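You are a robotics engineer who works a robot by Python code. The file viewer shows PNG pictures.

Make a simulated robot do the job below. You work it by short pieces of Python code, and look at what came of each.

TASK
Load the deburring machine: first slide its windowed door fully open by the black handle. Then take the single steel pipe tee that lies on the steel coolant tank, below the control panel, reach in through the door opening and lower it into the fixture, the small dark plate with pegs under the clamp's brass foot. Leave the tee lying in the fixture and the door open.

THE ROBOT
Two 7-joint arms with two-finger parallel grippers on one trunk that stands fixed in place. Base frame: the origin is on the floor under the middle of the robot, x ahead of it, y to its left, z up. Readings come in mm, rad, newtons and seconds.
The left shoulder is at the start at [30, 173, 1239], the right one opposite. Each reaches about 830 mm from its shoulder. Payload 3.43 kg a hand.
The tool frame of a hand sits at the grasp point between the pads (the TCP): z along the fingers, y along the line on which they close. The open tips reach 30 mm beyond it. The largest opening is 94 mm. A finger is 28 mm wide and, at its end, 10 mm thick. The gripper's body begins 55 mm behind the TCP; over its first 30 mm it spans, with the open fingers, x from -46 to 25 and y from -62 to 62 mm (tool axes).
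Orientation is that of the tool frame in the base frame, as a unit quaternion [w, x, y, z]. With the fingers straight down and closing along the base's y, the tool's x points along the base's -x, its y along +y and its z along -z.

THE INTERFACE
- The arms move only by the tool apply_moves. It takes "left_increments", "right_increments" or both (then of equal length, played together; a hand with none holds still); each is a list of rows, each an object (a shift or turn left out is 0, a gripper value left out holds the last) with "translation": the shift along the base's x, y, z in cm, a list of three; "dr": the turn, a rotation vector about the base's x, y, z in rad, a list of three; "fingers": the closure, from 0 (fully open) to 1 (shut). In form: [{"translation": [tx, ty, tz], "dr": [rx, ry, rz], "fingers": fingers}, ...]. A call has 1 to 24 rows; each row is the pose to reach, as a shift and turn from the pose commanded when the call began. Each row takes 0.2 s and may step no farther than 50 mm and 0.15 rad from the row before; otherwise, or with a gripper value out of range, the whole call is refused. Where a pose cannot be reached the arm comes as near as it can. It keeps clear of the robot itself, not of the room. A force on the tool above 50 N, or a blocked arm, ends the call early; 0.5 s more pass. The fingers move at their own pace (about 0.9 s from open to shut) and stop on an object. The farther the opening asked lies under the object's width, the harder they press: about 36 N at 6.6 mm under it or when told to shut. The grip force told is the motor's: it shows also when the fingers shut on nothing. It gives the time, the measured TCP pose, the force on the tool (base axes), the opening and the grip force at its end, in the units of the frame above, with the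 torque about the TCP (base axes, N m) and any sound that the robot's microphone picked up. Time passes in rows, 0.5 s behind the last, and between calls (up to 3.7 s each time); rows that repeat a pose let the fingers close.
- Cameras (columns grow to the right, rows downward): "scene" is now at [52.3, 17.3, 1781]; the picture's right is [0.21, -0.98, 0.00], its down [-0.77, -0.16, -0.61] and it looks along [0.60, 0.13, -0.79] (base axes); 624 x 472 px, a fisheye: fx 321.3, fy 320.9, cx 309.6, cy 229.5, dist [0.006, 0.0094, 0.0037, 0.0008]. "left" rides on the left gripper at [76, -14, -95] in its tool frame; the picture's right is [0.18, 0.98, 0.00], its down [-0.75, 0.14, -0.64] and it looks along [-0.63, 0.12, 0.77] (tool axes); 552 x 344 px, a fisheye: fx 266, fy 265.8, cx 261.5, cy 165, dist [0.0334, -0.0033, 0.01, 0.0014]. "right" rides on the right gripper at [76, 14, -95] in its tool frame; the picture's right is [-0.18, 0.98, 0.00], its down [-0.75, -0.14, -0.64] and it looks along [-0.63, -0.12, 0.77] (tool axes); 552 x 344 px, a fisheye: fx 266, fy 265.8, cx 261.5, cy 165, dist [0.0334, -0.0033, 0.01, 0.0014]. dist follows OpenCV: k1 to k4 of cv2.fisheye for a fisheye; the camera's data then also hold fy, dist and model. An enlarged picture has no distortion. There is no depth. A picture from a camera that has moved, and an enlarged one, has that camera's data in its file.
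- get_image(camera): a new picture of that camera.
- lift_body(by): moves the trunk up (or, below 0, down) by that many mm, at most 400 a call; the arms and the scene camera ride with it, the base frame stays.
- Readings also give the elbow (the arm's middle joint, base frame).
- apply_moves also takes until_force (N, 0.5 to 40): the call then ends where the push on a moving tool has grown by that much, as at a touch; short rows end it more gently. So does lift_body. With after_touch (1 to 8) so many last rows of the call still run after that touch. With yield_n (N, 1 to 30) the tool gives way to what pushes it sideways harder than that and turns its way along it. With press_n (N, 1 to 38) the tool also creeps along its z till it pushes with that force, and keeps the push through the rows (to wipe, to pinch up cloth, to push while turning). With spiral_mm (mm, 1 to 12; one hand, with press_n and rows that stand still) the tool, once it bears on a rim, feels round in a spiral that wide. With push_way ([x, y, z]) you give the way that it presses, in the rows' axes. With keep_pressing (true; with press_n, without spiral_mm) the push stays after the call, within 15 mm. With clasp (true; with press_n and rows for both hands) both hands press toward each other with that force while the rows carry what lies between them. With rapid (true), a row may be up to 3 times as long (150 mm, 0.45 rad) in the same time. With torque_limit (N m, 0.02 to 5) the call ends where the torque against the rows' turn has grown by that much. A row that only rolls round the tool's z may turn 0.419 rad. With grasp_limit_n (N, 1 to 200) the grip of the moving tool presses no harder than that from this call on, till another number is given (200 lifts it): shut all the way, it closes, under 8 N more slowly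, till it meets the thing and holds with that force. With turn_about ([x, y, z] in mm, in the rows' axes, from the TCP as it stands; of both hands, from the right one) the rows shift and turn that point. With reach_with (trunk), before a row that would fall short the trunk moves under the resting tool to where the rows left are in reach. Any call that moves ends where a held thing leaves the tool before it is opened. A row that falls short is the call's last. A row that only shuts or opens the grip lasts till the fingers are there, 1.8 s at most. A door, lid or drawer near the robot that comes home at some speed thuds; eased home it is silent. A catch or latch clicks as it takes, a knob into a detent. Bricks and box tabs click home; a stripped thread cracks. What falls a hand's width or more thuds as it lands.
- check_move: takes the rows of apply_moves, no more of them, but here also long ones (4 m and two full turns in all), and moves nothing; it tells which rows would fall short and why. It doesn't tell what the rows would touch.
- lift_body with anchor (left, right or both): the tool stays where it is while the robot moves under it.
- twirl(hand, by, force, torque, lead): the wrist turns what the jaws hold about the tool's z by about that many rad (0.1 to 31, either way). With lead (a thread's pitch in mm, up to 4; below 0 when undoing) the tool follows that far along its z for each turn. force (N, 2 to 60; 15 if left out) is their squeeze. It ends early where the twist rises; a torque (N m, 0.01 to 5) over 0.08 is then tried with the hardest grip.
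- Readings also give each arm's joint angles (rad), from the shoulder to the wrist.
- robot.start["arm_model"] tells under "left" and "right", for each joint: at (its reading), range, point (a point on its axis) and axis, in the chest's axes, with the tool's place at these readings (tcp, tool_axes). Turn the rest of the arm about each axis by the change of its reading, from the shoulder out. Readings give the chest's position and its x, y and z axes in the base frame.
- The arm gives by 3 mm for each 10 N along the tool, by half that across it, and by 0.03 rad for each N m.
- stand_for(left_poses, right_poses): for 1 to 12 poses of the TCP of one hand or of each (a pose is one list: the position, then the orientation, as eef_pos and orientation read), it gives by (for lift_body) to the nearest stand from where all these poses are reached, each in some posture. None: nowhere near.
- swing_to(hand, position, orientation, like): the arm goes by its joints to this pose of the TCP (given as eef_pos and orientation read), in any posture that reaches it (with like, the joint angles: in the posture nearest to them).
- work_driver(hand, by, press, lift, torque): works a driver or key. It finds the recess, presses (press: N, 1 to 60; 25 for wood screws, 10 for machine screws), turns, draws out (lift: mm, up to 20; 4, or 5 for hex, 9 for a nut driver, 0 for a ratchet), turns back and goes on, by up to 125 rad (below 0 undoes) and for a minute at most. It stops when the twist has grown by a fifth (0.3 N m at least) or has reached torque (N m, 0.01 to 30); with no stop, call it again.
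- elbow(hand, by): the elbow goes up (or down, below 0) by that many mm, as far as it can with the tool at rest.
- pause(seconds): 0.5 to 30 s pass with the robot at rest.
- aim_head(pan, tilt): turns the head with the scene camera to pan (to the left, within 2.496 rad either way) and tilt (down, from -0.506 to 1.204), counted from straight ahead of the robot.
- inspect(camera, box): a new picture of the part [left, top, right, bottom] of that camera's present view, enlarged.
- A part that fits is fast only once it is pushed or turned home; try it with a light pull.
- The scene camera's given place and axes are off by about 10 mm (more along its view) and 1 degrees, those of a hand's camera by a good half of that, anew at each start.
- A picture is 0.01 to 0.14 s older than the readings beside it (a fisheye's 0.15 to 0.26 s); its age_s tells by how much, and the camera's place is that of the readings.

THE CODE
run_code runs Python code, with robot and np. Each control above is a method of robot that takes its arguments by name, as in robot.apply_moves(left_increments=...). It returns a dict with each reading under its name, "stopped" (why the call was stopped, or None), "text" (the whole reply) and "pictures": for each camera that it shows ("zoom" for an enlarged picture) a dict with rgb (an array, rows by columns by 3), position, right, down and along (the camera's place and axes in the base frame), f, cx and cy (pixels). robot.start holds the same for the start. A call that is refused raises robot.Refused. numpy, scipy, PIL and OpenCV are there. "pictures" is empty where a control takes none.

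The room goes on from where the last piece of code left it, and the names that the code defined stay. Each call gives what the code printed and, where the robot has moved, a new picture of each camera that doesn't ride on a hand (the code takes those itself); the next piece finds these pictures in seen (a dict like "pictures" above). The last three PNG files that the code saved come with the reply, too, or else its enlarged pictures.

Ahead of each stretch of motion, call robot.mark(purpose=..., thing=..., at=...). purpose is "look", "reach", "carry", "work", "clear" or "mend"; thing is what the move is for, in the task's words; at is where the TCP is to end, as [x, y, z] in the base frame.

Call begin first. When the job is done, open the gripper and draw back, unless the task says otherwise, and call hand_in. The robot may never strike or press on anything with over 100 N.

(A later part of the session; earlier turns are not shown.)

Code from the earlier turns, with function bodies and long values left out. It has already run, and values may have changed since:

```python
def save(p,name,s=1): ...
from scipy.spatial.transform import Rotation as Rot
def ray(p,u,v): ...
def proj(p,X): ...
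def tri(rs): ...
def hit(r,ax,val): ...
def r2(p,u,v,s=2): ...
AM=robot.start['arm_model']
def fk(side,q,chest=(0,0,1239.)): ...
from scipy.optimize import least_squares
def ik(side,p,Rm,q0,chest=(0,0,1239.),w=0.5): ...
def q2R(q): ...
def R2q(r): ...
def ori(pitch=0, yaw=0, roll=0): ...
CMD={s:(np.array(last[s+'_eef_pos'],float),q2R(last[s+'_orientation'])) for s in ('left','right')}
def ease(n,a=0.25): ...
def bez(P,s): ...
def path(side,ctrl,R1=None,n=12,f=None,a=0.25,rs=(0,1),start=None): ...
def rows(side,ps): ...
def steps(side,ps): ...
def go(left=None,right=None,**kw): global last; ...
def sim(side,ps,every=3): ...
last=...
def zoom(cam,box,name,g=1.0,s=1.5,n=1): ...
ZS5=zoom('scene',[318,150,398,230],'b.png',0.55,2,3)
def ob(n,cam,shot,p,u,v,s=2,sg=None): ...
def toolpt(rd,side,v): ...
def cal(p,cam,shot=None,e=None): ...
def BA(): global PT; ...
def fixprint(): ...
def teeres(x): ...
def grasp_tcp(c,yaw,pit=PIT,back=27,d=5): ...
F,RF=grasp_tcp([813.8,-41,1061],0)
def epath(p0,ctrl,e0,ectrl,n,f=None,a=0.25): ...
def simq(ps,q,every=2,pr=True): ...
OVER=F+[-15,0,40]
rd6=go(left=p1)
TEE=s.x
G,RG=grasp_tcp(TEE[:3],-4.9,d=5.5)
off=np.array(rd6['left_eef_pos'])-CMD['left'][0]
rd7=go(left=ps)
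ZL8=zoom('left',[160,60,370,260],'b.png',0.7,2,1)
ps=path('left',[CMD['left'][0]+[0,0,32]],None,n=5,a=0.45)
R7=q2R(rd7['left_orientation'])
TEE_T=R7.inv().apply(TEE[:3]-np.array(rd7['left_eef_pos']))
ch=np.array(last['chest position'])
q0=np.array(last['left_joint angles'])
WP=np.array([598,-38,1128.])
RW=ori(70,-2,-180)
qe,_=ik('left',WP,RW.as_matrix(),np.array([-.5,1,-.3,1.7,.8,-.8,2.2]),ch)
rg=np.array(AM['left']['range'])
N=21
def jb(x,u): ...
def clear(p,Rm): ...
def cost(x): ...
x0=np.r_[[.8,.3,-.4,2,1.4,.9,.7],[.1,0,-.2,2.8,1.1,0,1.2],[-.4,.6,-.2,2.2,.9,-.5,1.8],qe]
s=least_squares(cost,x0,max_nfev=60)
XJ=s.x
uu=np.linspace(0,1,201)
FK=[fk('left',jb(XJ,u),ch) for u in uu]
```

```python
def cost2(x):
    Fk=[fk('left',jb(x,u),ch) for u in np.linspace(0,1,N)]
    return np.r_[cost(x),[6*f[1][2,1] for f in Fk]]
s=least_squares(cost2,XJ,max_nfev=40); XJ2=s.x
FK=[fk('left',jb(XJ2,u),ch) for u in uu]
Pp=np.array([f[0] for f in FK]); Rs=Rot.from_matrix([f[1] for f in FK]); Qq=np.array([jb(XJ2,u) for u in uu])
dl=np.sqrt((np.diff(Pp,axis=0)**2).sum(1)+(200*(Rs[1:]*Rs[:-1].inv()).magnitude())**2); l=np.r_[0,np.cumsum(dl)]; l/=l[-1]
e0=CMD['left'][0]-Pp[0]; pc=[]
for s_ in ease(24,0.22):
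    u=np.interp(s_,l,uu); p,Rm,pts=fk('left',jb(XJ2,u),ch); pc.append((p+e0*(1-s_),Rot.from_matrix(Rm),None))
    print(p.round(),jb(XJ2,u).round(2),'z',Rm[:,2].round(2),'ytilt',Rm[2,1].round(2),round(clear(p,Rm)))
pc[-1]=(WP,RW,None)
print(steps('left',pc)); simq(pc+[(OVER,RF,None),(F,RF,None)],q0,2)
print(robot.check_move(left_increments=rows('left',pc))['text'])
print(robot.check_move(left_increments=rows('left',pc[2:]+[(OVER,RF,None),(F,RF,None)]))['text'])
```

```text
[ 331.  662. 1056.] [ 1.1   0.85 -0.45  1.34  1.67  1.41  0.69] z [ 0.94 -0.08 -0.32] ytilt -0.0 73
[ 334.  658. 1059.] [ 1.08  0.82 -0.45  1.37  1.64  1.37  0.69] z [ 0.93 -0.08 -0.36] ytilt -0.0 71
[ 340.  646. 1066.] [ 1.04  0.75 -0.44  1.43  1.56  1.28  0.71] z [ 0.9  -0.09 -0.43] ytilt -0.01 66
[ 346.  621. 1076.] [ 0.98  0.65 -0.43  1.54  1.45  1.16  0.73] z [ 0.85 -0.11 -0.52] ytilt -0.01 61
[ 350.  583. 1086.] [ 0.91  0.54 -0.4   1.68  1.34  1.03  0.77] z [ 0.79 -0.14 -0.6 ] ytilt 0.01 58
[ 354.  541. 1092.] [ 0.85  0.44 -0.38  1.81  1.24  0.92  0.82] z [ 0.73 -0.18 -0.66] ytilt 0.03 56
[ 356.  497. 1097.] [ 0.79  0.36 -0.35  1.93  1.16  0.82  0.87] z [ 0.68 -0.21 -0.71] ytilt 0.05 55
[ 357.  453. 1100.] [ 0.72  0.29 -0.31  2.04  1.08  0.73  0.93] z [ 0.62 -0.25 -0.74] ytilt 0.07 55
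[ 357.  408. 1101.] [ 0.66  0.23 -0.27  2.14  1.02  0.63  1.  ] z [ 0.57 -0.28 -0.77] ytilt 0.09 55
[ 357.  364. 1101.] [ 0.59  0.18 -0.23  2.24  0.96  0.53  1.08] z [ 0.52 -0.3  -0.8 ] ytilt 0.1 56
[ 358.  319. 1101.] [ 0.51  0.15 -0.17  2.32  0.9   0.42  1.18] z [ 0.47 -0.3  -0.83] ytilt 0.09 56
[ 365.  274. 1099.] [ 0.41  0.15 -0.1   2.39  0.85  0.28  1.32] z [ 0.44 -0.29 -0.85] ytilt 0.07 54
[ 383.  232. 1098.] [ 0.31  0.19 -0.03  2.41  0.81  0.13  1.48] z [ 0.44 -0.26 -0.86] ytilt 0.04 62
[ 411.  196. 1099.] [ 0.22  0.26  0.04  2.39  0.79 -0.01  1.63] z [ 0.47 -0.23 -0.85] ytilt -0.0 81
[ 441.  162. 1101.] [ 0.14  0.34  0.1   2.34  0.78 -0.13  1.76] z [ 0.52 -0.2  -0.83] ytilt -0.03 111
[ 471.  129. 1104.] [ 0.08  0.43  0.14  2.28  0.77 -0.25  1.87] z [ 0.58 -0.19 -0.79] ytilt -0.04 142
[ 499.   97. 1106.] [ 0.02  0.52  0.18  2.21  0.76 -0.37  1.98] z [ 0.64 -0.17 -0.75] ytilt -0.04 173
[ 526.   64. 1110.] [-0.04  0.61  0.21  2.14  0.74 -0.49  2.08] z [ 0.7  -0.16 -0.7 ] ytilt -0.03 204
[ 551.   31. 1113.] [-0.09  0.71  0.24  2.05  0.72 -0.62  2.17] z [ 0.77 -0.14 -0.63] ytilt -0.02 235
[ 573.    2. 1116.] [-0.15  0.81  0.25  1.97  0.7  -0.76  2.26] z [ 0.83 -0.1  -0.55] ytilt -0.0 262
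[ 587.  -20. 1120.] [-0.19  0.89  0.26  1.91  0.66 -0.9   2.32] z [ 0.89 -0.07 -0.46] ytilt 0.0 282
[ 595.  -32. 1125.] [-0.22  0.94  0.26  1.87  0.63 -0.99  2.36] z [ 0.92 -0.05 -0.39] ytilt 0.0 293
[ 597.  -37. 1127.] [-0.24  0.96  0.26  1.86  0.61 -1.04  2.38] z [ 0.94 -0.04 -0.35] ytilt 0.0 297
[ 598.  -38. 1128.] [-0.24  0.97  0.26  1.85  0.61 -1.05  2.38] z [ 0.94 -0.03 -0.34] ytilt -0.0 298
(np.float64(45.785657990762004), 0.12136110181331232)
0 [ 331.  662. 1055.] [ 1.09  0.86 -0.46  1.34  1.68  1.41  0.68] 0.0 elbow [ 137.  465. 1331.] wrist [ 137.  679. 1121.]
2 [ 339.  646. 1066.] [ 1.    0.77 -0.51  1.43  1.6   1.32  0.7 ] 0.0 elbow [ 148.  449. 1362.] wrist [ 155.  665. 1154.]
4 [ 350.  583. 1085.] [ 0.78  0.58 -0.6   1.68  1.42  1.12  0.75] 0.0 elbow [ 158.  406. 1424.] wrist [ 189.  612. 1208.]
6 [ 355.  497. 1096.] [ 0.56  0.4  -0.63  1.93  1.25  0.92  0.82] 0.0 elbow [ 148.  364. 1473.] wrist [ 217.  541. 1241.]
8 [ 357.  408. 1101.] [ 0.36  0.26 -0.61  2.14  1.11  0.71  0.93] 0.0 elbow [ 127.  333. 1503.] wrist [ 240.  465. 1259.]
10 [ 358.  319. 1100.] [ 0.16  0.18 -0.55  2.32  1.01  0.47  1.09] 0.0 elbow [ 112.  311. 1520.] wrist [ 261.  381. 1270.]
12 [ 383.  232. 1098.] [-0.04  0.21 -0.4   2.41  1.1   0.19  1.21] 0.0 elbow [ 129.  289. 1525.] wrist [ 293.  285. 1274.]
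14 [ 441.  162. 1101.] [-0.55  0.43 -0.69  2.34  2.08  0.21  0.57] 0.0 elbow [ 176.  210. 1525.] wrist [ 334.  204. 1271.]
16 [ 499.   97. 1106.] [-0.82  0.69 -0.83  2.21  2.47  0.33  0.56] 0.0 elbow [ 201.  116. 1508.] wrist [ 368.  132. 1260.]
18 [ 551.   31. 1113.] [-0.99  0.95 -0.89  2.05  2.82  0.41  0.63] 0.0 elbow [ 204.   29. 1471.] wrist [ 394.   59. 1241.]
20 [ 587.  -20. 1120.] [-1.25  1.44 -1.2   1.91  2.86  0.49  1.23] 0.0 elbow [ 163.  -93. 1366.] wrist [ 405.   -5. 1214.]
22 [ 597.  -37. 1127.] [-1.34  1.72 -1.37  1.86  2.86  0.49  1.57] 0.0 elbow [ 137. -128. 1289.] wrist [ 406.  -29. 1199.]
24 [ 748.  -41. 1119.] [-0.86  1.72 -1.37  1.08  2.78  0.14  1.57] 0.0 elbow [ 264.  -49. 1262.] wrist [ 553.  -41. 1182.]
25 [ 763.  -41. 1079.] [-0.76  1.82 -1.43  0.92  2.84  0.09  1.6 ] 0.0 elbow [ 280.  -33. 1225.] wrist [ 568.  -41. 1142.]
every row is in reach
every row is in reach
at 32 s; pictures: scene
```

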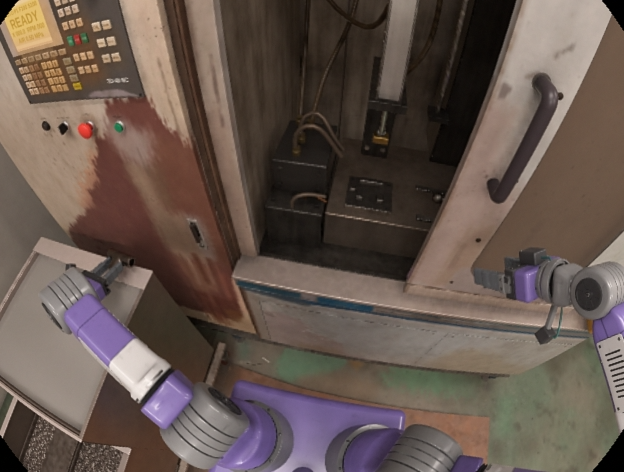

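```python
mL=AM['left']; AX=np.array(mL['axis']); AX/=np.linalg.norm(AX,axis=1)[:,None]; PP=np.array(mL['point']); AT=np.array(mL['at']); TA=np.array(mL['tool_axes']).T
KX=np.array([[[0,-a[2],a[1]],[a[2],0,-a[0]],[-a[1],a[0],0]] for a in AX])
def fkv(Q):
    n=len(Q); Rr=np.tile(np.eye(3),(n,1,1)); t=np.zeros((n,3)); ps=[];as_=[]
    for i in range(7):
        ps.append(Rr@PP[i]+t); as_.append(Rr@AX[i]); d=(Q[:,i]-AT[i])[:,None,None]
        Ri=np.eye(3)+np.sin(d)*KX[i]+(1-np.cos(d))*(KX[i]@KX[i])
        t=t+np.einsum('nij,nj->ni',Rr,PP[i]-Ri@PP[i]); Rr=Rr@Ri
    p=Rr@np.array(mL['tcp'])+t
    J=np.stack([np.concatenate([np.cross(a,p-o)/300,a],1) for a,o in zip(as_,ps)],2)
    return p+ch,Rr@TA,J
from scipy.special import comb
NB=7
def Bm(u): return np.array([comb(NB,k)*u**k*(1-u)**(NB-k) for k in range(NB+1)]).T
U=np.linspace(0,1,33); B=Bm(U)
def nullv(J):
    v=np.stack([(-1)**k*np.linalg.det(np.delete(J,k,2)) for k in range(7)],1); return v/np.linalg.norm(v,axis=1)[:,None]
def cost3(x,w5):
    Q=B@np.vstack([q0,x.reshape(-1,7)]); P,Rm,J=fkv(Q); dQ=np.diff(Q,axis=0); nv=nullv(fkv((Q[1:]+Q[:-1])/2)[2])
    r=[dQ.ravel()*10,np.diff(P,axis=0).ravel()*.04,(nv*dQ).sum(1)*150,3*Rm[:,2,1]]
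    r.append([max(0,55-clear(p,m))*.3 for p,m in zip(P,Rm)]); r.append(np.maximum(0,Q[:,3]-2.38)*100)
    r.append(np.maximum(0,1055+np.minimum(np.arange(33),8)*5-P[:,2])*.1)
    r.append(w5*np.exp(-(Q[:,5]/.3)**2)*(Q[:,4]-.1))
    r.append((P[-1]-WP)*3); r.append(Rot.from_matrix(Rm[-1]@RW.as_matrix().T).as_rotvec()*600)
    return np.concatenate(r)
def mkrows(x,n=24):
    C=np.vstack([q0,x.reshape(-1,7)]); Qq=Bm(uu)@C; Pp,Rm,_=fkv(Qq); Rs=Rot.from_matrix(Rm)
    dl=np.sqrt((np.diff(Pp,axis=0)**2).sum(1)+(260*(Rs[1:]*Rs[:-1].inv()).magnitude())**2); l=np.r_[0,np.cumsum(dl)]; l/=l[-1]
    ss=ease(n,0.18); Qr=Bm(np.interp(ss,l,uu))@C; P,Rm,_=fkv(Qr); e0=CMD['left'][0]-Pp[0]
    pc=[(p+e0*(1-s_),Rot.from_matrix(m),None) for p,m,s_ in zip(P,Rm,ss)]; pc[-1]=(WP,RW,None); return pc,Qr
def track(pc,drift=0,sub=4):
    q=q0.copy(); prev=CMD['left']; out=[]
    for i,(p,Rr,_) in enumerate(pc):
        for k in range(1,sub+1):
            pt=prev[0]+(p-prev[0])*k/sub; Rt=(Rot.from_rotvec((Rr*prev[1].inv()).as_rotvec()*k/sub)*prev[1]).as_matrix()
            for it in range(3):
                P,Rm,J=fkv(q[None]); e=np.r_[(pt-P[0])/300,Rot.from_matrix(Rt@Rm[0].T).as_rotvec()]
                q=q+J[0].T@np.linalg.solve(J[0]@J[0].T+1e-4*np.eye(6),e)
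                if it==0 and i<10: q=q+nullv(J)[0]*drift/(10*sub)
                q=np.clip(q,rg[:,0],rg[:,1])
        prev=(p,Rr); out.append(q)
    return np.array(out)
xi=np.linalg.lstsq(B,np.array([jb(XJ,u) for u in U]),rcond=None)[0][1:].ravel(); SOL={}
for w5 in (0,3):
    s=least_squares(cost3,xi,args=(w5,),max_nfev=60); pc,Qr=mkrows(s.x); SOL[w5]=(pc,Qr)
    print('w5',w5,steps('left',pc))
    for (p,Rr,_),q in list(zip(pc,Qr))[1::2]: m=Rr.as_matrix(); print(p.round(),q.round(2),m[:,2].round(2),m[2,1].round(2),round(clear(p,m)))
    for dr in (-.6,-.3,0,.3,.6): T=track(pc,dr); print(dr,T[-1].round(2),np.abs(np.diff(T,axis=0)).max().round(2))
```

```text
w5 0 (np.float64(46.01569757611881), 0.12566676816665975)
[ 333.  653. 1060.] [ 1.06  0.82 -0.47  1.39  1.65  1.39  0.71] [ 0.93 -0.09 -0.35] 0.03 72
[ 348.  607. 1082.] [ 0.87  0.63 -0.55  1.62  1.53  1.19  0.78] [ 0.85 -0.1  -0.51] 0.07 61
[ 361.  535. 1104.] [ 0.61  0.42 -0.62  1.86  1.33  0.92  0.92] [ 0.72 -0.13 -0.68] 0.09 55
[ 363.  454. 1108.] [ 0.36  0.28 -0.65  2.05  1.1   0.69  1.15] [ 0.59 -0.18 -0.79] 0.13 59
[ 363.  367. 1102.] [ 0.14  0.2  -0.65  2.23  0.92  0.48  1.41] [ 0.47 -0.22 -0.85] 0.16 63
[ 374.  277. 1094.] [-0.1   0.21 -0.59  2.36  0.86  0.27  1.64] [ 0.41 -0.22 -0.89] 0.14 55
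[ 417.  198. 1096.] [-0.31  0.32 -0.48  2.36  0.95  0.04  1.79] [ 0.44 -0.15 -0.88] 0.05 73
[ 475.  134. 1104.] [-0.42  0.47 -0.35  2.23  1.04 -0.18  1.91] [ 0.55 -0.06 -0.83] -0.04 129
[ 528.   71. 1111.] [-0.45  0.63 -0.21  2.09  1.   -0.41  2.11] [ 0.68 -0.01 -0.73] -0.09 187
[ 568.   13. 1118.] [-0.45  0.79 -0.08  1.97  0.8  -0.68  2.38] [ 0.83 -0.01 -0.56] -0.06 245
[ 592.  -29. 1126.] [-0.45  0.91 -0.03  1.88  0.65 -0.89  2.55] [ 0.92 -0.04 -0.39] -0.01 289
[ 598.  -38. 1128.] [-0.46  0.95 -0.02  1.85  0.64 -0.93  2.57] [ 0.94 -0.03 -0.34] -0.0 298
-0.6 [-0.69  0.98 -0.31  1.85  0.64 -0.81  2.79] 0.29
-0.3 [-0.57  0.95 -0.16  1.85  0.64 -0.88  2.67] 0.2
0 [-0.44  0.95  0.01  1.85  0.64 -0.95  2.55] 0.14
0.3 [-0.3   0.96  0.18  1.85  0.62 -1.02  2.43] 0.47
0.6 [-1.34  1.74 -1.38  1.85  2.86  0.48  1.59] 0.19
w5 3 (np.float64(47.87038312771572), 0.13896652865062026)
[ 334.  652. 1063.] [ 1.06  0.81 -0.47  1.4   1.65  1.39  0.7 ] [ 0.93 -0.09 -0.35] 0.02 71
[ 345.  601. 1100.] [ 0.89  0.62 -0.55  1.59  1.48  1.29  0.79] [ 0.86 -0.17 -0.47] 0.07 61
[ 352.  528. 1137.] [ 0.65  0.39 -0.62  1.8   1.21  1.1   0.91] [ 0.74 -0.25 -0.63] 0.08 56
[ 354.  445. 1150.] [ 0.41  0.21 -0.63  1.99  0.93  0.89  1.09] [ 0.59 -0.32 -0.74] 0.09 56
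[ 354.  360. 1147.] [ 0.21  0.11 -0.58  2.14  0.65  0.74  1.35] [ 0.43 -0.37 -0.82] 0.13 58
[ 367.  274. 1138.] [-0.01  0.12 -0.49  2.23  0.4   0.58  1.71] [ 0.3  -0.35 -0.89] 0.12 55
[ 418.  194. 1130.] [-0.23  0.24 -0.42  2.25  0.34  0.33  2.  ] [ 0.36 -0.28 -0.89] 0.02 88
[ 476.  131. 1129.] [-0.38  0.39 -0.37  2.2   0.43  0.03  2.14] [ 0.52 -0.21 -0.83] -0.09 145
[ 528.   74. 1131.] [-0.47  0.56 -0.3   2.13  0.56 -0.29  2.28] [ 0.7  -0.13 -0.7 ] -0.15 194
[ 567.   16. 1127.] [-0.5   0.75 -0.19  2.01  0.63 -0.6   2.48] [ 0.83 -0.08 -0.55] -0.08 246
[ 593.  -29. 1126.] [-0.53  0.91 -0.12  1.88  0.64 -0.83  2.63] [ 0.92 -0.05 -0.39] 0.0 290
[ 598.  -38. 1128.] [-0.54  0.95 -0.12  1.85  0.64 -0.89  2.64] [ 0.94 -0.03 -0.34] -0.0 298
-0.6 [-0.87  1.05 -0.55  1.85  0.61 -0.7   3.  ] 0.28
-0.3 [-0.72  0.99 -0.35  1.85  0.64 -0.8   2.82] 0.21
0 [-0.52  0.95 -0.1   1.85  0.64 -0.9   2.62] 0.19
0.3 [-0.3   0.96  0.18  1.85  0.62 -1.02  2.43] 0.27
0.6 [-1.34  1.74 -1.38  1.85  2.86  0.48  1.58] 0.51
at 32 s; pictures: none, as the robot has not moved
```

```python
pc=SOL[3][0]
c=robot.check_move(left_increments=rows('left',pc))['text']; print(c)
if 'every row is in reach' in c:
    robot.mark(purpose='carry',thing='steel pipe tee',at=[float(v) for v in WP])
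    rd9=go(left=pc)
    r=robot.get_image(camera='left'); L9=r['pictures']['left']; save(L9,'a.png',2)
    ZL10=zoom('left',[160,60,370,260],'b.png',0.7,2,1)
    ZL11=zoom('left',[195,0,345,150],'c.png',0.55,2,3)
```

```text
every row is in reach
time_s: 37.2
left_eef_pos: [599.6, -37.6, 1128.8]
left_orientation: [0.008, 0.818, -0.013, 0.575]
left_force: [0.2, 0.1, -5.2]
left_moment: [0.0, 0.22, 0.03]
left_gripper_width: 38.1
left_gripper_force: 36.2
left_joint angles: [-0.504, 0.948, -0.079, 1.854, 0.639, -0.916, 2.611]
left_elbow: [277.0, 101.6, 1435.1]
right_eef_pos: [361.4, -279.1, 1338.0]
right_orientation: [0.331, -0.224, 0.913, 0.08]
right_force: [-1.3, -0.9, -0.7]
right_moment: [0.02, -0.05, -0.03]
right_gripper_width: 70.4
right_gripper_force: 0.0
right_joint angles: [-1.025, -0.651, -0.775, 2.089, -0.672, 0.988, -0.148]
right_elbow: [-37.7, -420.7, 1438.4]
left joints allow a turn about the tool's z of: [4.363, -1.92]
trunk travel left (down, up): [-356.0, 54.0]
chest position: [-0.2, -0.4, 1238.3]
chest axes: [[1.0, 0.0, -0.0005], [0.0, 1.0, 0.0], [0.0005, 0.0, 1.0]]
head pan, tilt: [0.209, 0.915]
at 37 s; pictures: scene, a.png, b.png, c.png
```

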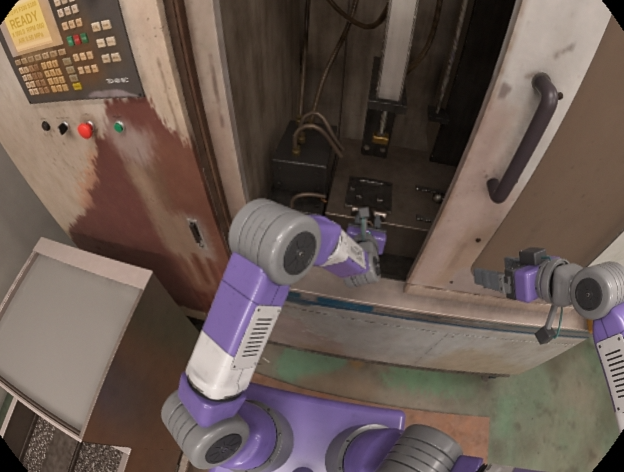

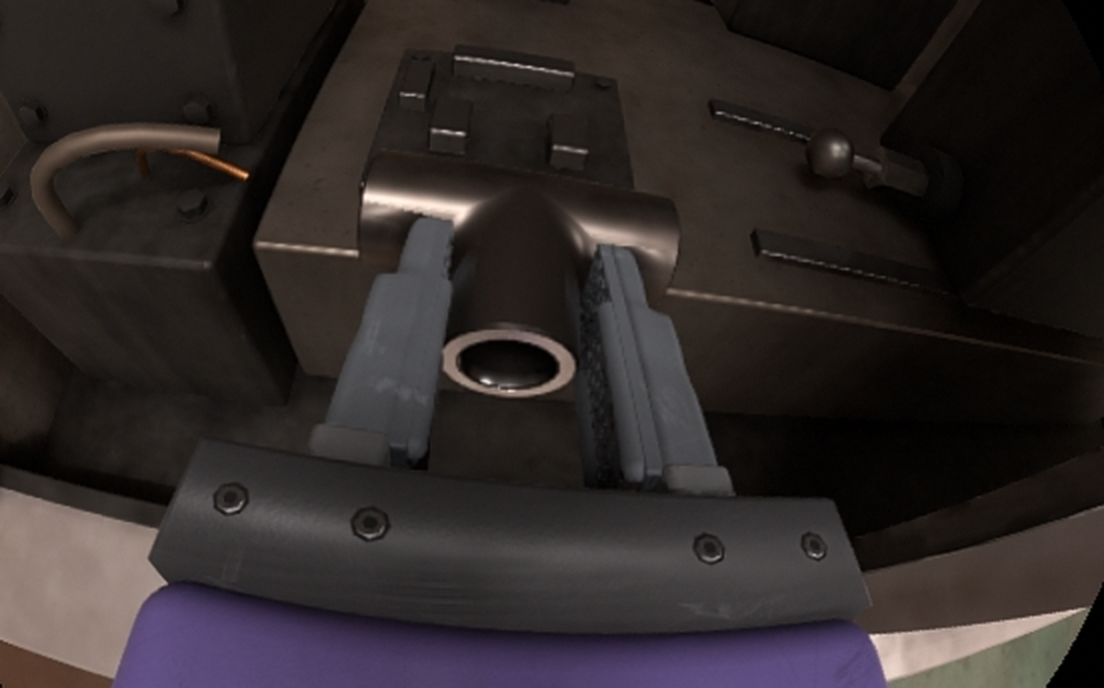

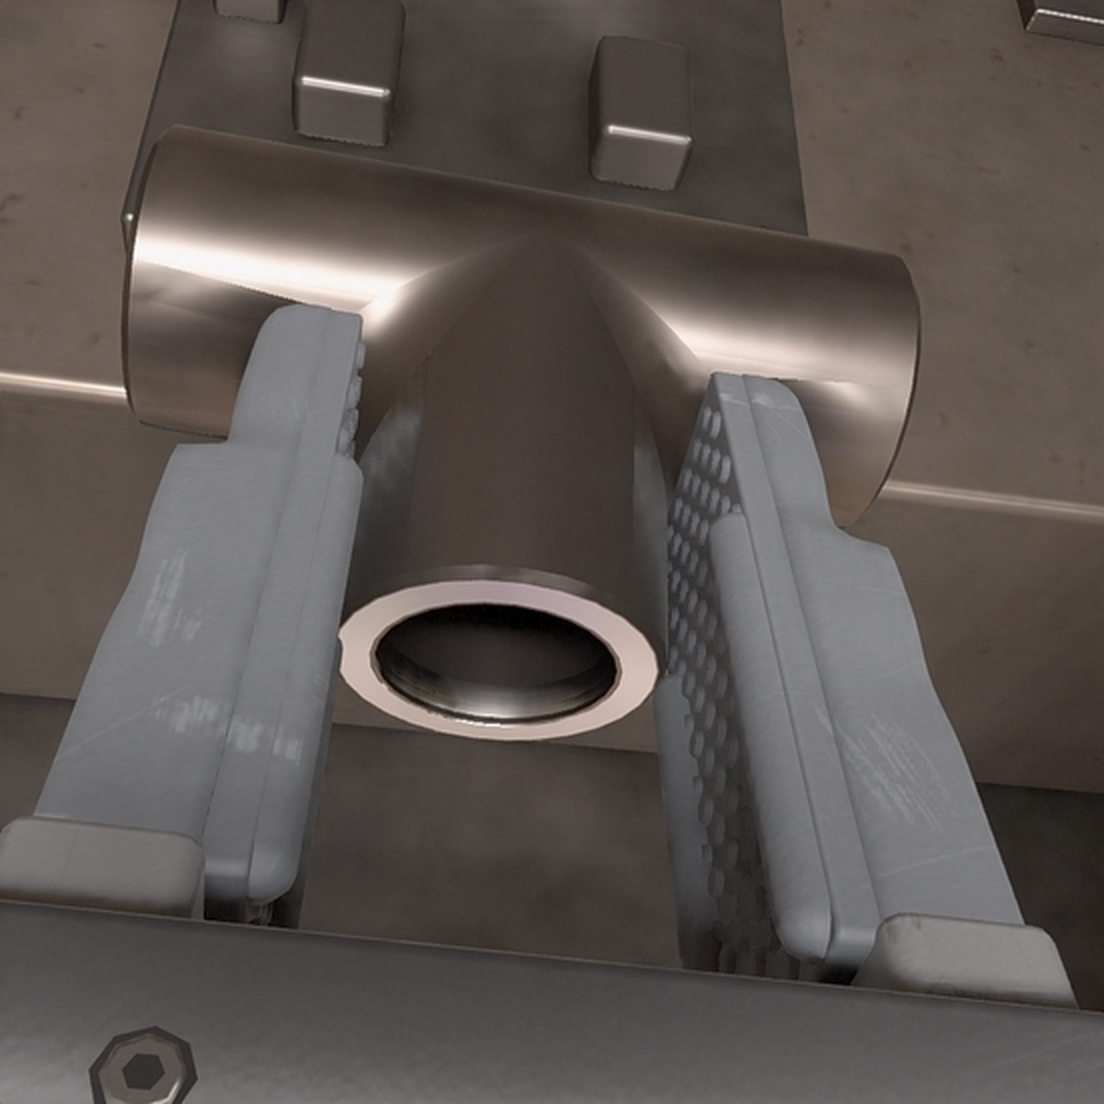

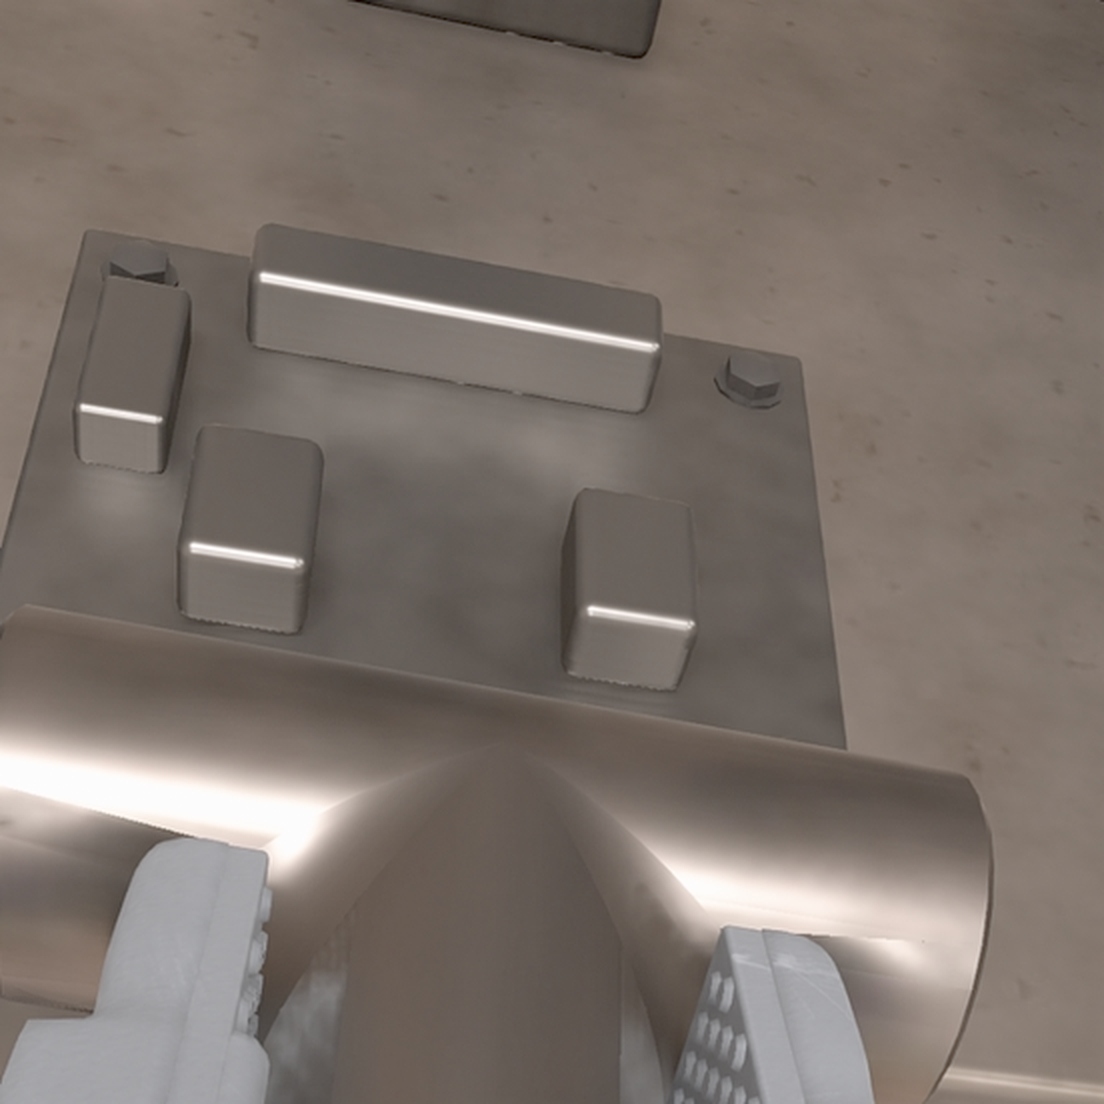

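```python
for n,uv in [('pegl',(189,546)),('pegr',(305,564)),('fence',(259,275)),('stopl',(79,408))]:
    print(n,(proj(cal(ZL11,'left'),PT[n])+.5)*2-.5,uv); ob(n,'left','L9',ZL11,*uv,sg=.002)
for n,a,b in [('peg2l',(881,789),(587,609)),('peg2r',(969,801),(694,625)),('fencer',(973,553),(659,347)),('plbl',(480,441),(85,230)),('plbr',(1126,537),(802,358))]:
    ob(n,'scene','S5',ZS5,*a); ob(n,'left','L9',ZL11,*b,sg=.002)
ob('table','left','L9',L9,256,243); ob('cu','left','L9',L9,249,176); ob('pl','left','L9',ZL10,125,217,sg=.003)
BA(); fixprint()
for n in ('pegl','pegr','peg2l','peg2r','fence','fencer','pl','plbl','plbr','stopl','tf','tn','br'): print(n,PT[n].round(1))
zl=cal(ZL11,'left','L9'); zt=np.mean([PT[k][2] for k in ('pegl','pegr','peg2l','peg2r','fence','fencer')])
print('peg backs',[hit(r2(zl,*uv),2,zt).round(1) for uv in [(203,424),(322,440),(578,488),(693,503)]])
print('stop',[hit(r2(zl,*uv),2,PT['stopl'][2]).round(1) for uv in [(165,420),(191,293)]])
```

```text
pegl [186.848 539.207] (189, 546)
pegr [302.276 556.243] (305, 564)
fence [259.549 265.239] (259, 275)
stopl [ 78.587 398.113] (79, 408)
scene [ 3.21   8.169 -2.069] [ 0.418  0.702 -0.155]
left [ 0.74  -3.688 -2.563] [0.212 0.011 0.349]
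right [-2.388  0.131  1.843] [0.111 0.086 0.115]
rms 0.5054483022797651 [('key', 'L5', 2.1)]
fence [array([ 837.4,   -2. , 1055.6]), array([ 837.7,  -78.6, 1055.6]), array([ 853.2,  -78.7, 1055.6]), array([ 853.4,   -1.2, 1055.6])]
pegL [array([ 760.6,    2.1, 1055.6]), array([ 760.9,  -16.3, 1055.6]), array([ 792.2,  -17.1, 1055.6]), array([ 791.7,    2.8, 1055.6])]
pegR [array([ 760.7,  -63.7, 1055.6]), array([ 761.2,  -82.4, 1055.6]), array([ 792.6,  -83. , 1055.6]), array([ 791.9,  -63. , 1055.6])]
stop [array([ 796. ,   24.5, 1051.8]), array([ 796.4,   10.6, 1051.8]), array([ 834.9,   10.3, 1051.8]), array([ 834.3,   25.2, 1051.8])]
plate [array([ 730.3,   33.3, 1040.1]), array([ 730.3, -113.2, 1040.1]), array([ 867.5, -114.5, 1040.1]), array([ 867.8,   34. , 1040.1])]
pegl [ 760.9    1.9 1055.3]
pegr [ 760.3  -16.7 1056. ]
peg2l [ 760.8  -63.7 1055.5]
peg2r [ 762.4  -82.5 1054.4]
fence [ 837.5   -2.  1055.5]
fencer [ 838.5  -78.4 1055. ]
pl [ 730.5   33.4 1040.1]
plbl [ 867.3   34.4 1040.2]
plbr [ 866.9 -114.  1041. ]
stopl [ 795.9   24.5 1051.8]
tf [392.4 564.5 986.8]
tn [328.  565.2 985.9]
br [ 332.1  662.9 1006.2]
peg backs [array([ 792.2,    3.1, 1055.3]), array([ 793.3,  -17.1, 1055.3]), array([ 792. ,  -62.3, 1055.3]), array([ 793.3,  -83.2, 1055.3])]
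stop [array([ 796.4,   10. , 1051.8]), array([ 834.1,   10. , 1051.8])]
at 37 s; pictures: none, as the robot has not moved
```

```python
SEAT=np.array([814.9,-40.4,1058.9]); RF=ori(71,0,-180); F=SEAT-RF.apply(TEE_T); print(F)
off=np.array(rd9['left_eef_pos'])-CMD['left'][0]; print(off)
H=F+[0,0,24]-off*.7
ps=path('left',[(720,-40,1125),H+[-4,0,14],H],RF,n=11,a=0.4); print(steps('left',ps),[p.round() for p,_,_ in ps])
c=robot.check_move(left_increments=rows('left',ps+[(F-[0,0,5],RF,None)]))['text']; print(c)
if 'every row is in reach' in c:
    robot.mark(purpose='carry',thing='steel pipe tee',at=[float(v) for v in H.round()])
    rd10=go(left=ps)
    ZL12=zoom('left',[140,30,390,260],'a.png',0.6,2,2)
    ZS12=zoom('scene',[335,160,405,230],'b.png',0.6,1.5,2)
    ZR12=zoom('right',[265,45,345,125],'c.png',0.6,1.5,2)
```

```text
[ 764.248  -40.4   1076.533]
[1.6 0.4 0.8]
(np.float64(25.457430860224346), 0.005800453504479957) [array([ 600.,  -38., 1128.]), array([ 607.,  -38., 1128.]), array([ 623.,  -38., 1127.]), array([ 646.,  -39., 1126.]), array([ 671.,  -39., 1125.]), array([ 696.,  -40., 1122.]), array([ 721.,  -40., 1119.]), array([ 744.,  -40., 1114.]), array([ 758.,  -41., 1107.]), array([ 762.,  -41., 1102.]), array([ 763.,  -41., 1100.])]
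every row is in reach
time_s: 39.6
left_eef_pos: [764.1, -41.8, 1101.4]
left_orientation: [-0.002, 0.813, 0.0, 0.582]
left_force: [0.3, 0.6, -5.2]
left_moment: [0.03, 0.25, 0.0]
left_gripper_width: 38.1
left_gripper_force: 36.2
left_joint angles: [-0.387, 1.363, -0.154, 0.949, 0.904, -0.515, 2.243]
left_elbow: [330.1, 74.6, 1307.3]
right_eef_pos: [360.8, -279.9, 1338.3]
right_orientation: [0.331, -0.224, 0.913, 0.08]
right_force: [0.5, -0.2, 0.0]
right_moment: [-0.06, -0.03, -0.01]
right_gripper_width: 70.4
right_gripper_force: 0.0
right_joint angles: [-1.025, -0.651, -0.775, 2.089, -0.672, 0.988, -0.148]
right_elbow: [-38.0, -417.9, 1439.6]
left joints allow a turn about the tool's z of: [6.283, -2.094]
trunk travel left (down, up): [-356.0, 54.0]
chest position: [0.6, 0.6, 1238.6]
chest axes: [[1.0, 0.0, -0.0006], [0.0, 1.0, 0.0002], [0.0006, -0.0002, 1.0]]
head pan, tilt: [0.208, 0.915]
at 40 s; pictures: scene, a.png, b.png, c.png
```

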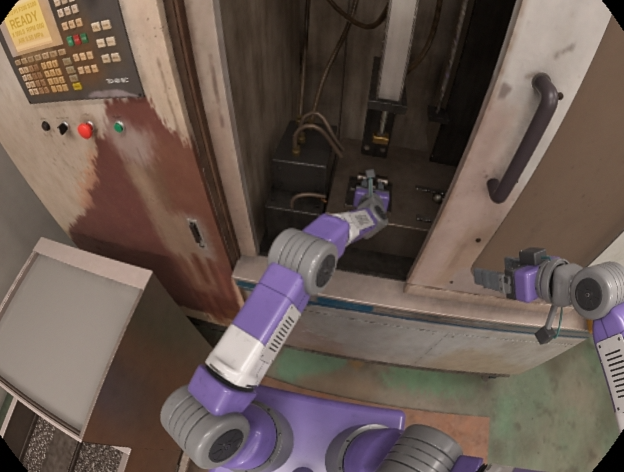

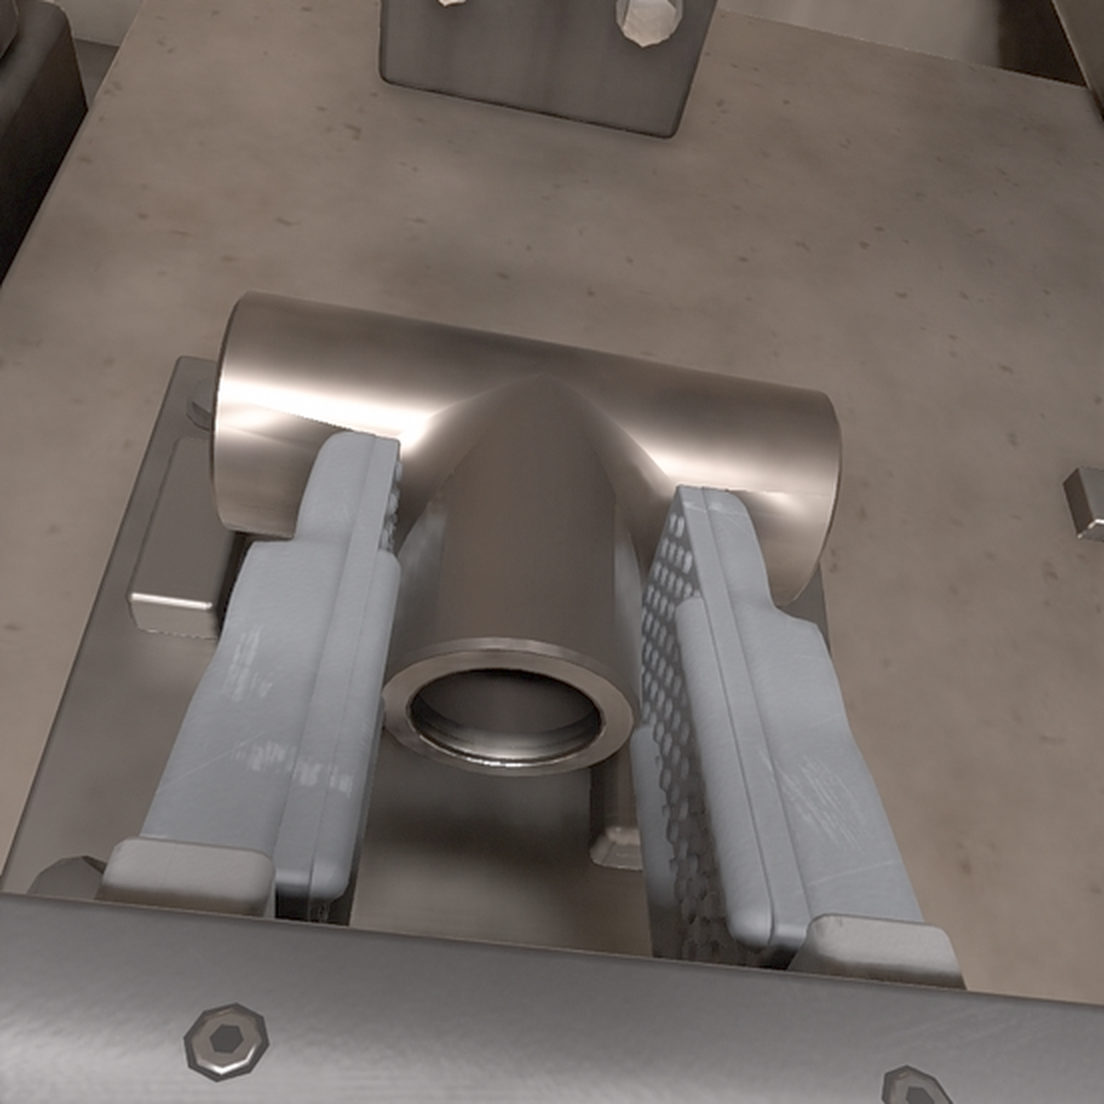

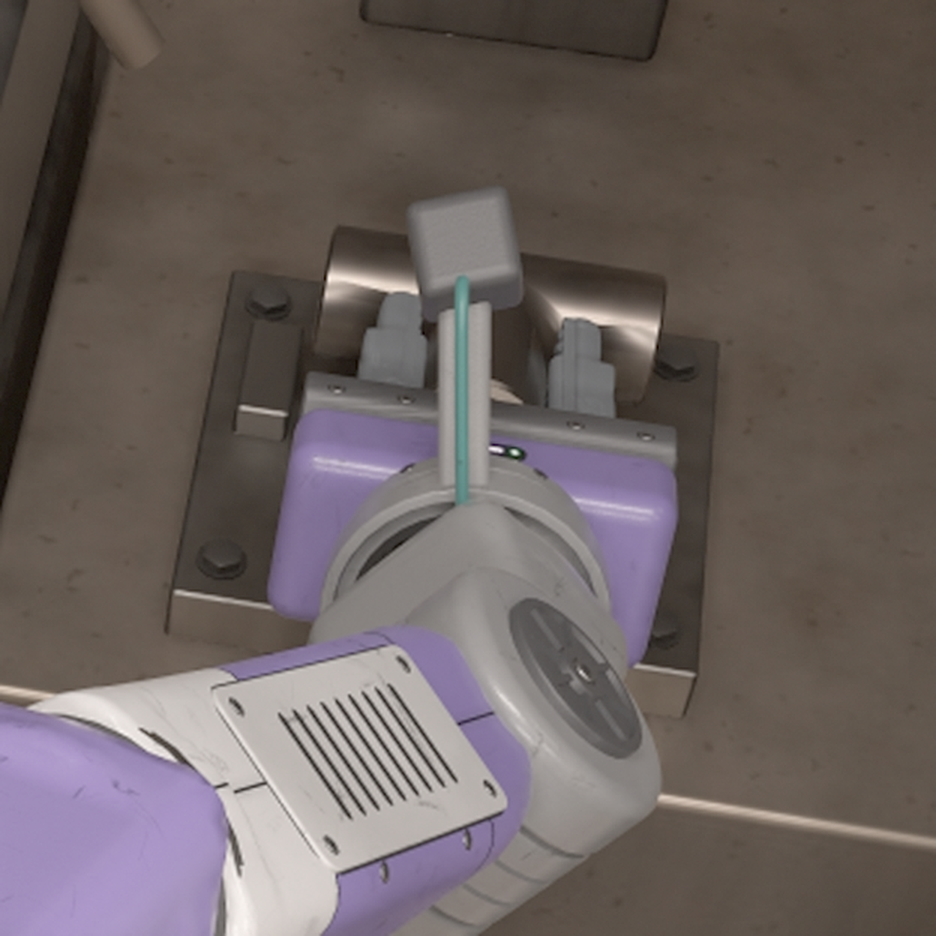

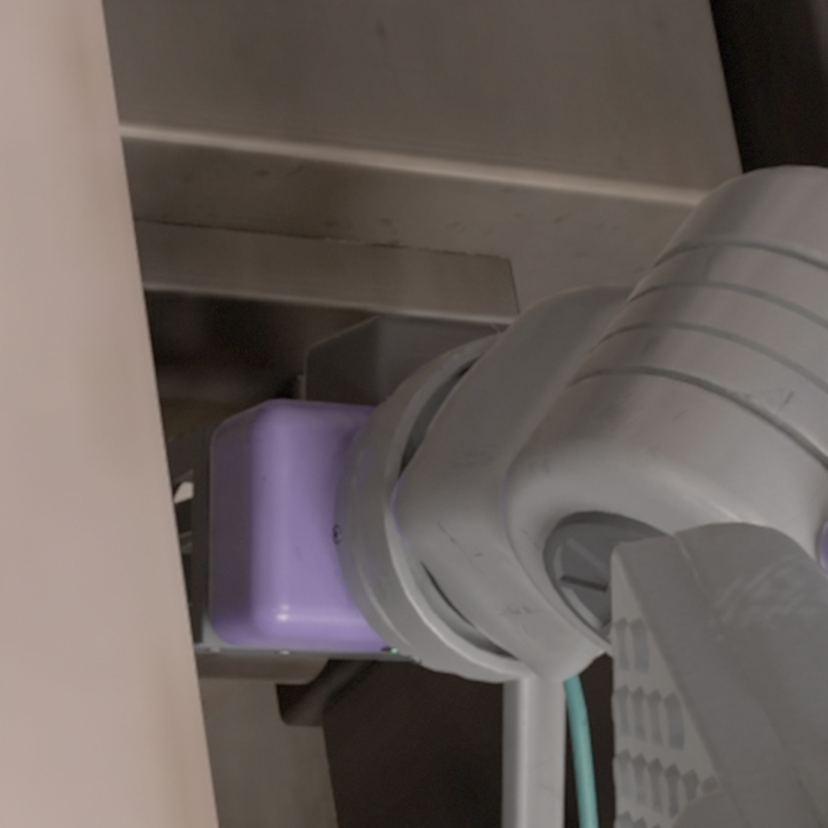

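```python
zl=cal(ZL12,'left')
for n,uv in [('stopl',(130,597)),('peg2l',(604,831)),('plbl',(180,357))]:
    print(n,PT[n].round(1),hit(r2(zl,*uv),2,PT[n][2]).round(1)); ob(n,'left','L10',ZL12,*uv,sg=.003)
for n,a,b,c in [('colr',(1033,160),(644,56),(673,137)),('coll',(652,109),None,(383,81))]:
    ob(n,'scene','S5',ZS5,*a); ob(n,'left','L10',ZL12,*c,sg=.003)
    if b: ob(n,'left','L9',ZL11,*b,sg=.002)
BA(); fixprint()
print('tee now',toolpt(rd10,'left',TEE_T))
# tee in the hand, from its outline
Rt=q2R(rd10['left_orientation'])*R7.inv()*Rot.from_euler('z',TEE[3]); c=toolpt(rd10,'left',TEE_T); a=Rt.apply([0,1,0]); b=Rt.apply([-1,0,0]); print(a,b)
for uv in [(255,292),(540,341),(820,390),(230,529),(780,607)]:
    o,d=r2(zl,*uv); n=np.cross(a,d); n/=np.linalg.norm(n); print(round(abs((o-c)@n),1),end=' ')
print((proj(zl,c+b*TEE[6])+.5)*2-.5,'seen (505,716)')
```

```text
stopl [ 795.9   24.5 1051.8] [ 797.8   27.2 1051.8]
peg2l [ 760.8  -63.7 1055.5] [ 763.   -58.9 1055.5]
plbl [ 867.3   34.4 1040.2] [ 869.5   37.  1040.2]
scene [ 3.469  9.428 -1.898] [ 0.521  0.651 -0.218]
left [ 1.051 -3.736 -2.83 ] [0.184 0.006 0.303]
right [-2.122  0.217  1.623] [0.089 0.093 0.108]
rms 0.543971573557735 [('key', 'L5', 2.0)]
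fence [array([ 839.2,   -0.8, 1055. ]), array([ 839.6,  -77.4, 1055. ]), array([ 855.1,  -77.6, 1055. ]), array([ 855.2,    0. , 1055. ])]
pegL [array([ 762.1,    3.2, 1055. ]), array([ 762.5,  -15.2, 1055. ]), array([ 793.9,  -15.9, 1055. ]), array([ 793.3,    4. , 1055. ])]
pegR [array([ 762.3,  -62.7, 1055. ]), array([ 762.8,  -81.3, 1055. ]), array([ 794.3,  -82. , 1055. ]), array([ 793.6,  -61.9, 1055. ])]
stop [array([ 797.9,   25.7, 1050.9]), array([ 798.4,   11.8, 1050.9]), array([ 837. ,   11.6, 1050.9]), array([ 836.3,   26.5, 1050.9])]
plate [array([ 731.6,   34.4, 1039.6]), array([ 731.9, -112.2, 1039.6]), array([ 869.5, -113.3, 1039.6]), array([ 869.6,   35.3, 1039.6])]
tee now [ 814.811  -41.625 1083.94 ]
[-0.005  1.     0.01 ] [-1.    -0.005  0.016]
19.0 19.3 19.6 18.4 17.6 [533.537 725.715] seen (505,716)
at 40 s; pictures: none, as the robot has not moved
```

```python
def tool_from_cam(p):
    M=np.array([p['right'],p['down'],p['along']]).T; M0=np.array([ZL8['right'],ZL8['down'],ZL8['along']]).T
    Rr=Rot.from_matrix(M@M0.T)*R7; return p['position']-Rr.apply([76,-14,-95]),Rr
for p,rd in ((ZL8,rd7),(ZL11,rd9),(ZL12,rd10)):
    t,Rr=tool_from_cam(p); print(t.round(1),rd['left_eef_pos'],(Rr*q2R(rd['left_orientation']).inv()).as_rotvec())
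zl=cal(ZL12,'left'); t,Rr=tool_from_cam(ZL12)
for v,uv in [((14,-19,30),(399,441)),((14,19,30),(679,487))]: print((proj(zl,t+Rr.apply(v))+.5)*2-.5,uv)
print('branch end',hit(r2(zl,505,716),2,1084.7))
z8=cal(ZL8,'left'); print('at grasp',hit(r2(z8,496,660),2,1006.2),toolpt(rd7,'left',TEE_T)+Rot.from_euler('z',TEE[3]).apply([-49.4,0,0]))
for n,uv in [('stopl',(130,597)),('stopl',(213,607)),('peg2l',(604,831)),('plbl',(180,357)),('colr',(673,137)),('coll',(383,81))]:
    print(n,PT[n].round(1),hit(r2(zl,*uv),2,PT[n][2]).round(1))
print('peg2 base',hit(r2(zl,590,860),2,1040),hit(r2(zl,590,775),2,1040))
```

```text
[ 330.9  664.8 1022.4] [330.8, 664.4, 1022.8] [-0. -0.  0.]
[ 599.1  -37.6 1128.8] [599.6, -37.6, 1128.8] [-0.002  0.001 -0.001]
[ 763.8  -38.2 1102.1] [764.1, -41.8, 1101.4] [-0.002 -0.001  0.002]
[406.534 432.356] (399, 441)
[674.856 475.691] (679, 487)
branch end [ 766.344  -38.059 1084.7  ]
at grasp [ 333.511  664.594 1006.2  ] [ 332.355  664.015 1006.147]
stopl [ 797.8   25.7 1050.9] [ 798.2   27.2 1050.9]
stopl [ 797.8   25.7 1050.9] [ 798.6   12.8 1050.9]
peg2l [ 763.4  -62.3 1053.8] [ 763.7  -59.6 1053.8]
plbl [ 870.9   35.9 1038.3] [ 871.3   37.5 1038.3]
colr [1025.3  -87.2 1021.2] [1027.2  -85.2 1021.2]
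coll [1015.9    9.  1026.7] [1016.1   11.1 1026.7]
peg2 base [ 763.497  -60.281 1040.   ] [ 780.136  -59.787 1040.   ]
at 40 s; pictures: none, as the robot has not moved
```

```python
p,Rr=CMD['left']
dz=[3,8,13,17,20,22,23.5,25,26.5,28,29.5,31]
ps=[(p+[min(1.6,.6*(i+1)),0,-d],Rr,None) for i,d in enumerate(dz)]
robot.mark(purpose='carry',thing='steel pipe tee',at=[765,-38,1076])
rd11=go(left=ps,until_force=4)
ZL13=zoom('left',[140,30,390,260],'a.png',0.6,2,2)
ZS13=zoom('scene',[335,160,405,230],'b.png',0.6,1.5,2)
t,Rr=tool_from_cam(ZL13); print(t,t+Rr.apply(TEE_T))
```

```text
time_s: 41.9
left_eef_pos: [766.3, -40.0, 1078.6]
left_orientation: [-0.001, 0.812, 0.001, 0.584]
left_force: [-1.3, 0.1, -2.8]
left_moment: [-0.05, 0.17, -0.01]
left_gripper_width: 38.1
left_gripper_force: 35.7
left_joint angles: [-0.367, 1.421, -0.145, 0.901, 0.867, -0.52, 2.271]
left_elbow: [332.8, 75.5, 1289.5]
right_eef_pos: [360.3, -279.7, 1338.5]
right_orientation: [0.331, -0.225, 0.913, 0.08]
right_force: [0.5, -1.1, -0.3]
right_moment: [-0.01, 0.0, -0.01]
right_gripper_width: 70.4
right_gripper_force: 0.0
right_joint angles: [-1.025, -0.651, -0.775, 2.089, -0.672, 0.988, -0.148]
right_elbow: [-38.0, -417.9, 1439.6]
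left joints allow a turn about the tool's z of: [6.283, -2.094]
trunk travel left (down, up): [-356.0, 54.0]
chest position: [0.1, 0.8, 1238.6]
chest axes: [[1.0, 0.0, -0.0002], [0.0, 1.0, 0.0], [0.0002, 0.0, 1.0]]
head pan, tilt: [0.209, 0.915]
stopped in row 9 (left hand): the force on the tool changed by as much as was asked; the commanded pose now lies on the row's line, as far along as the tool got
[ 765.139  -39.406 1078.84 ] [ 815.873  -39.179 1061.449]
at 42 s; pictures: scene, a.png, b.png
```

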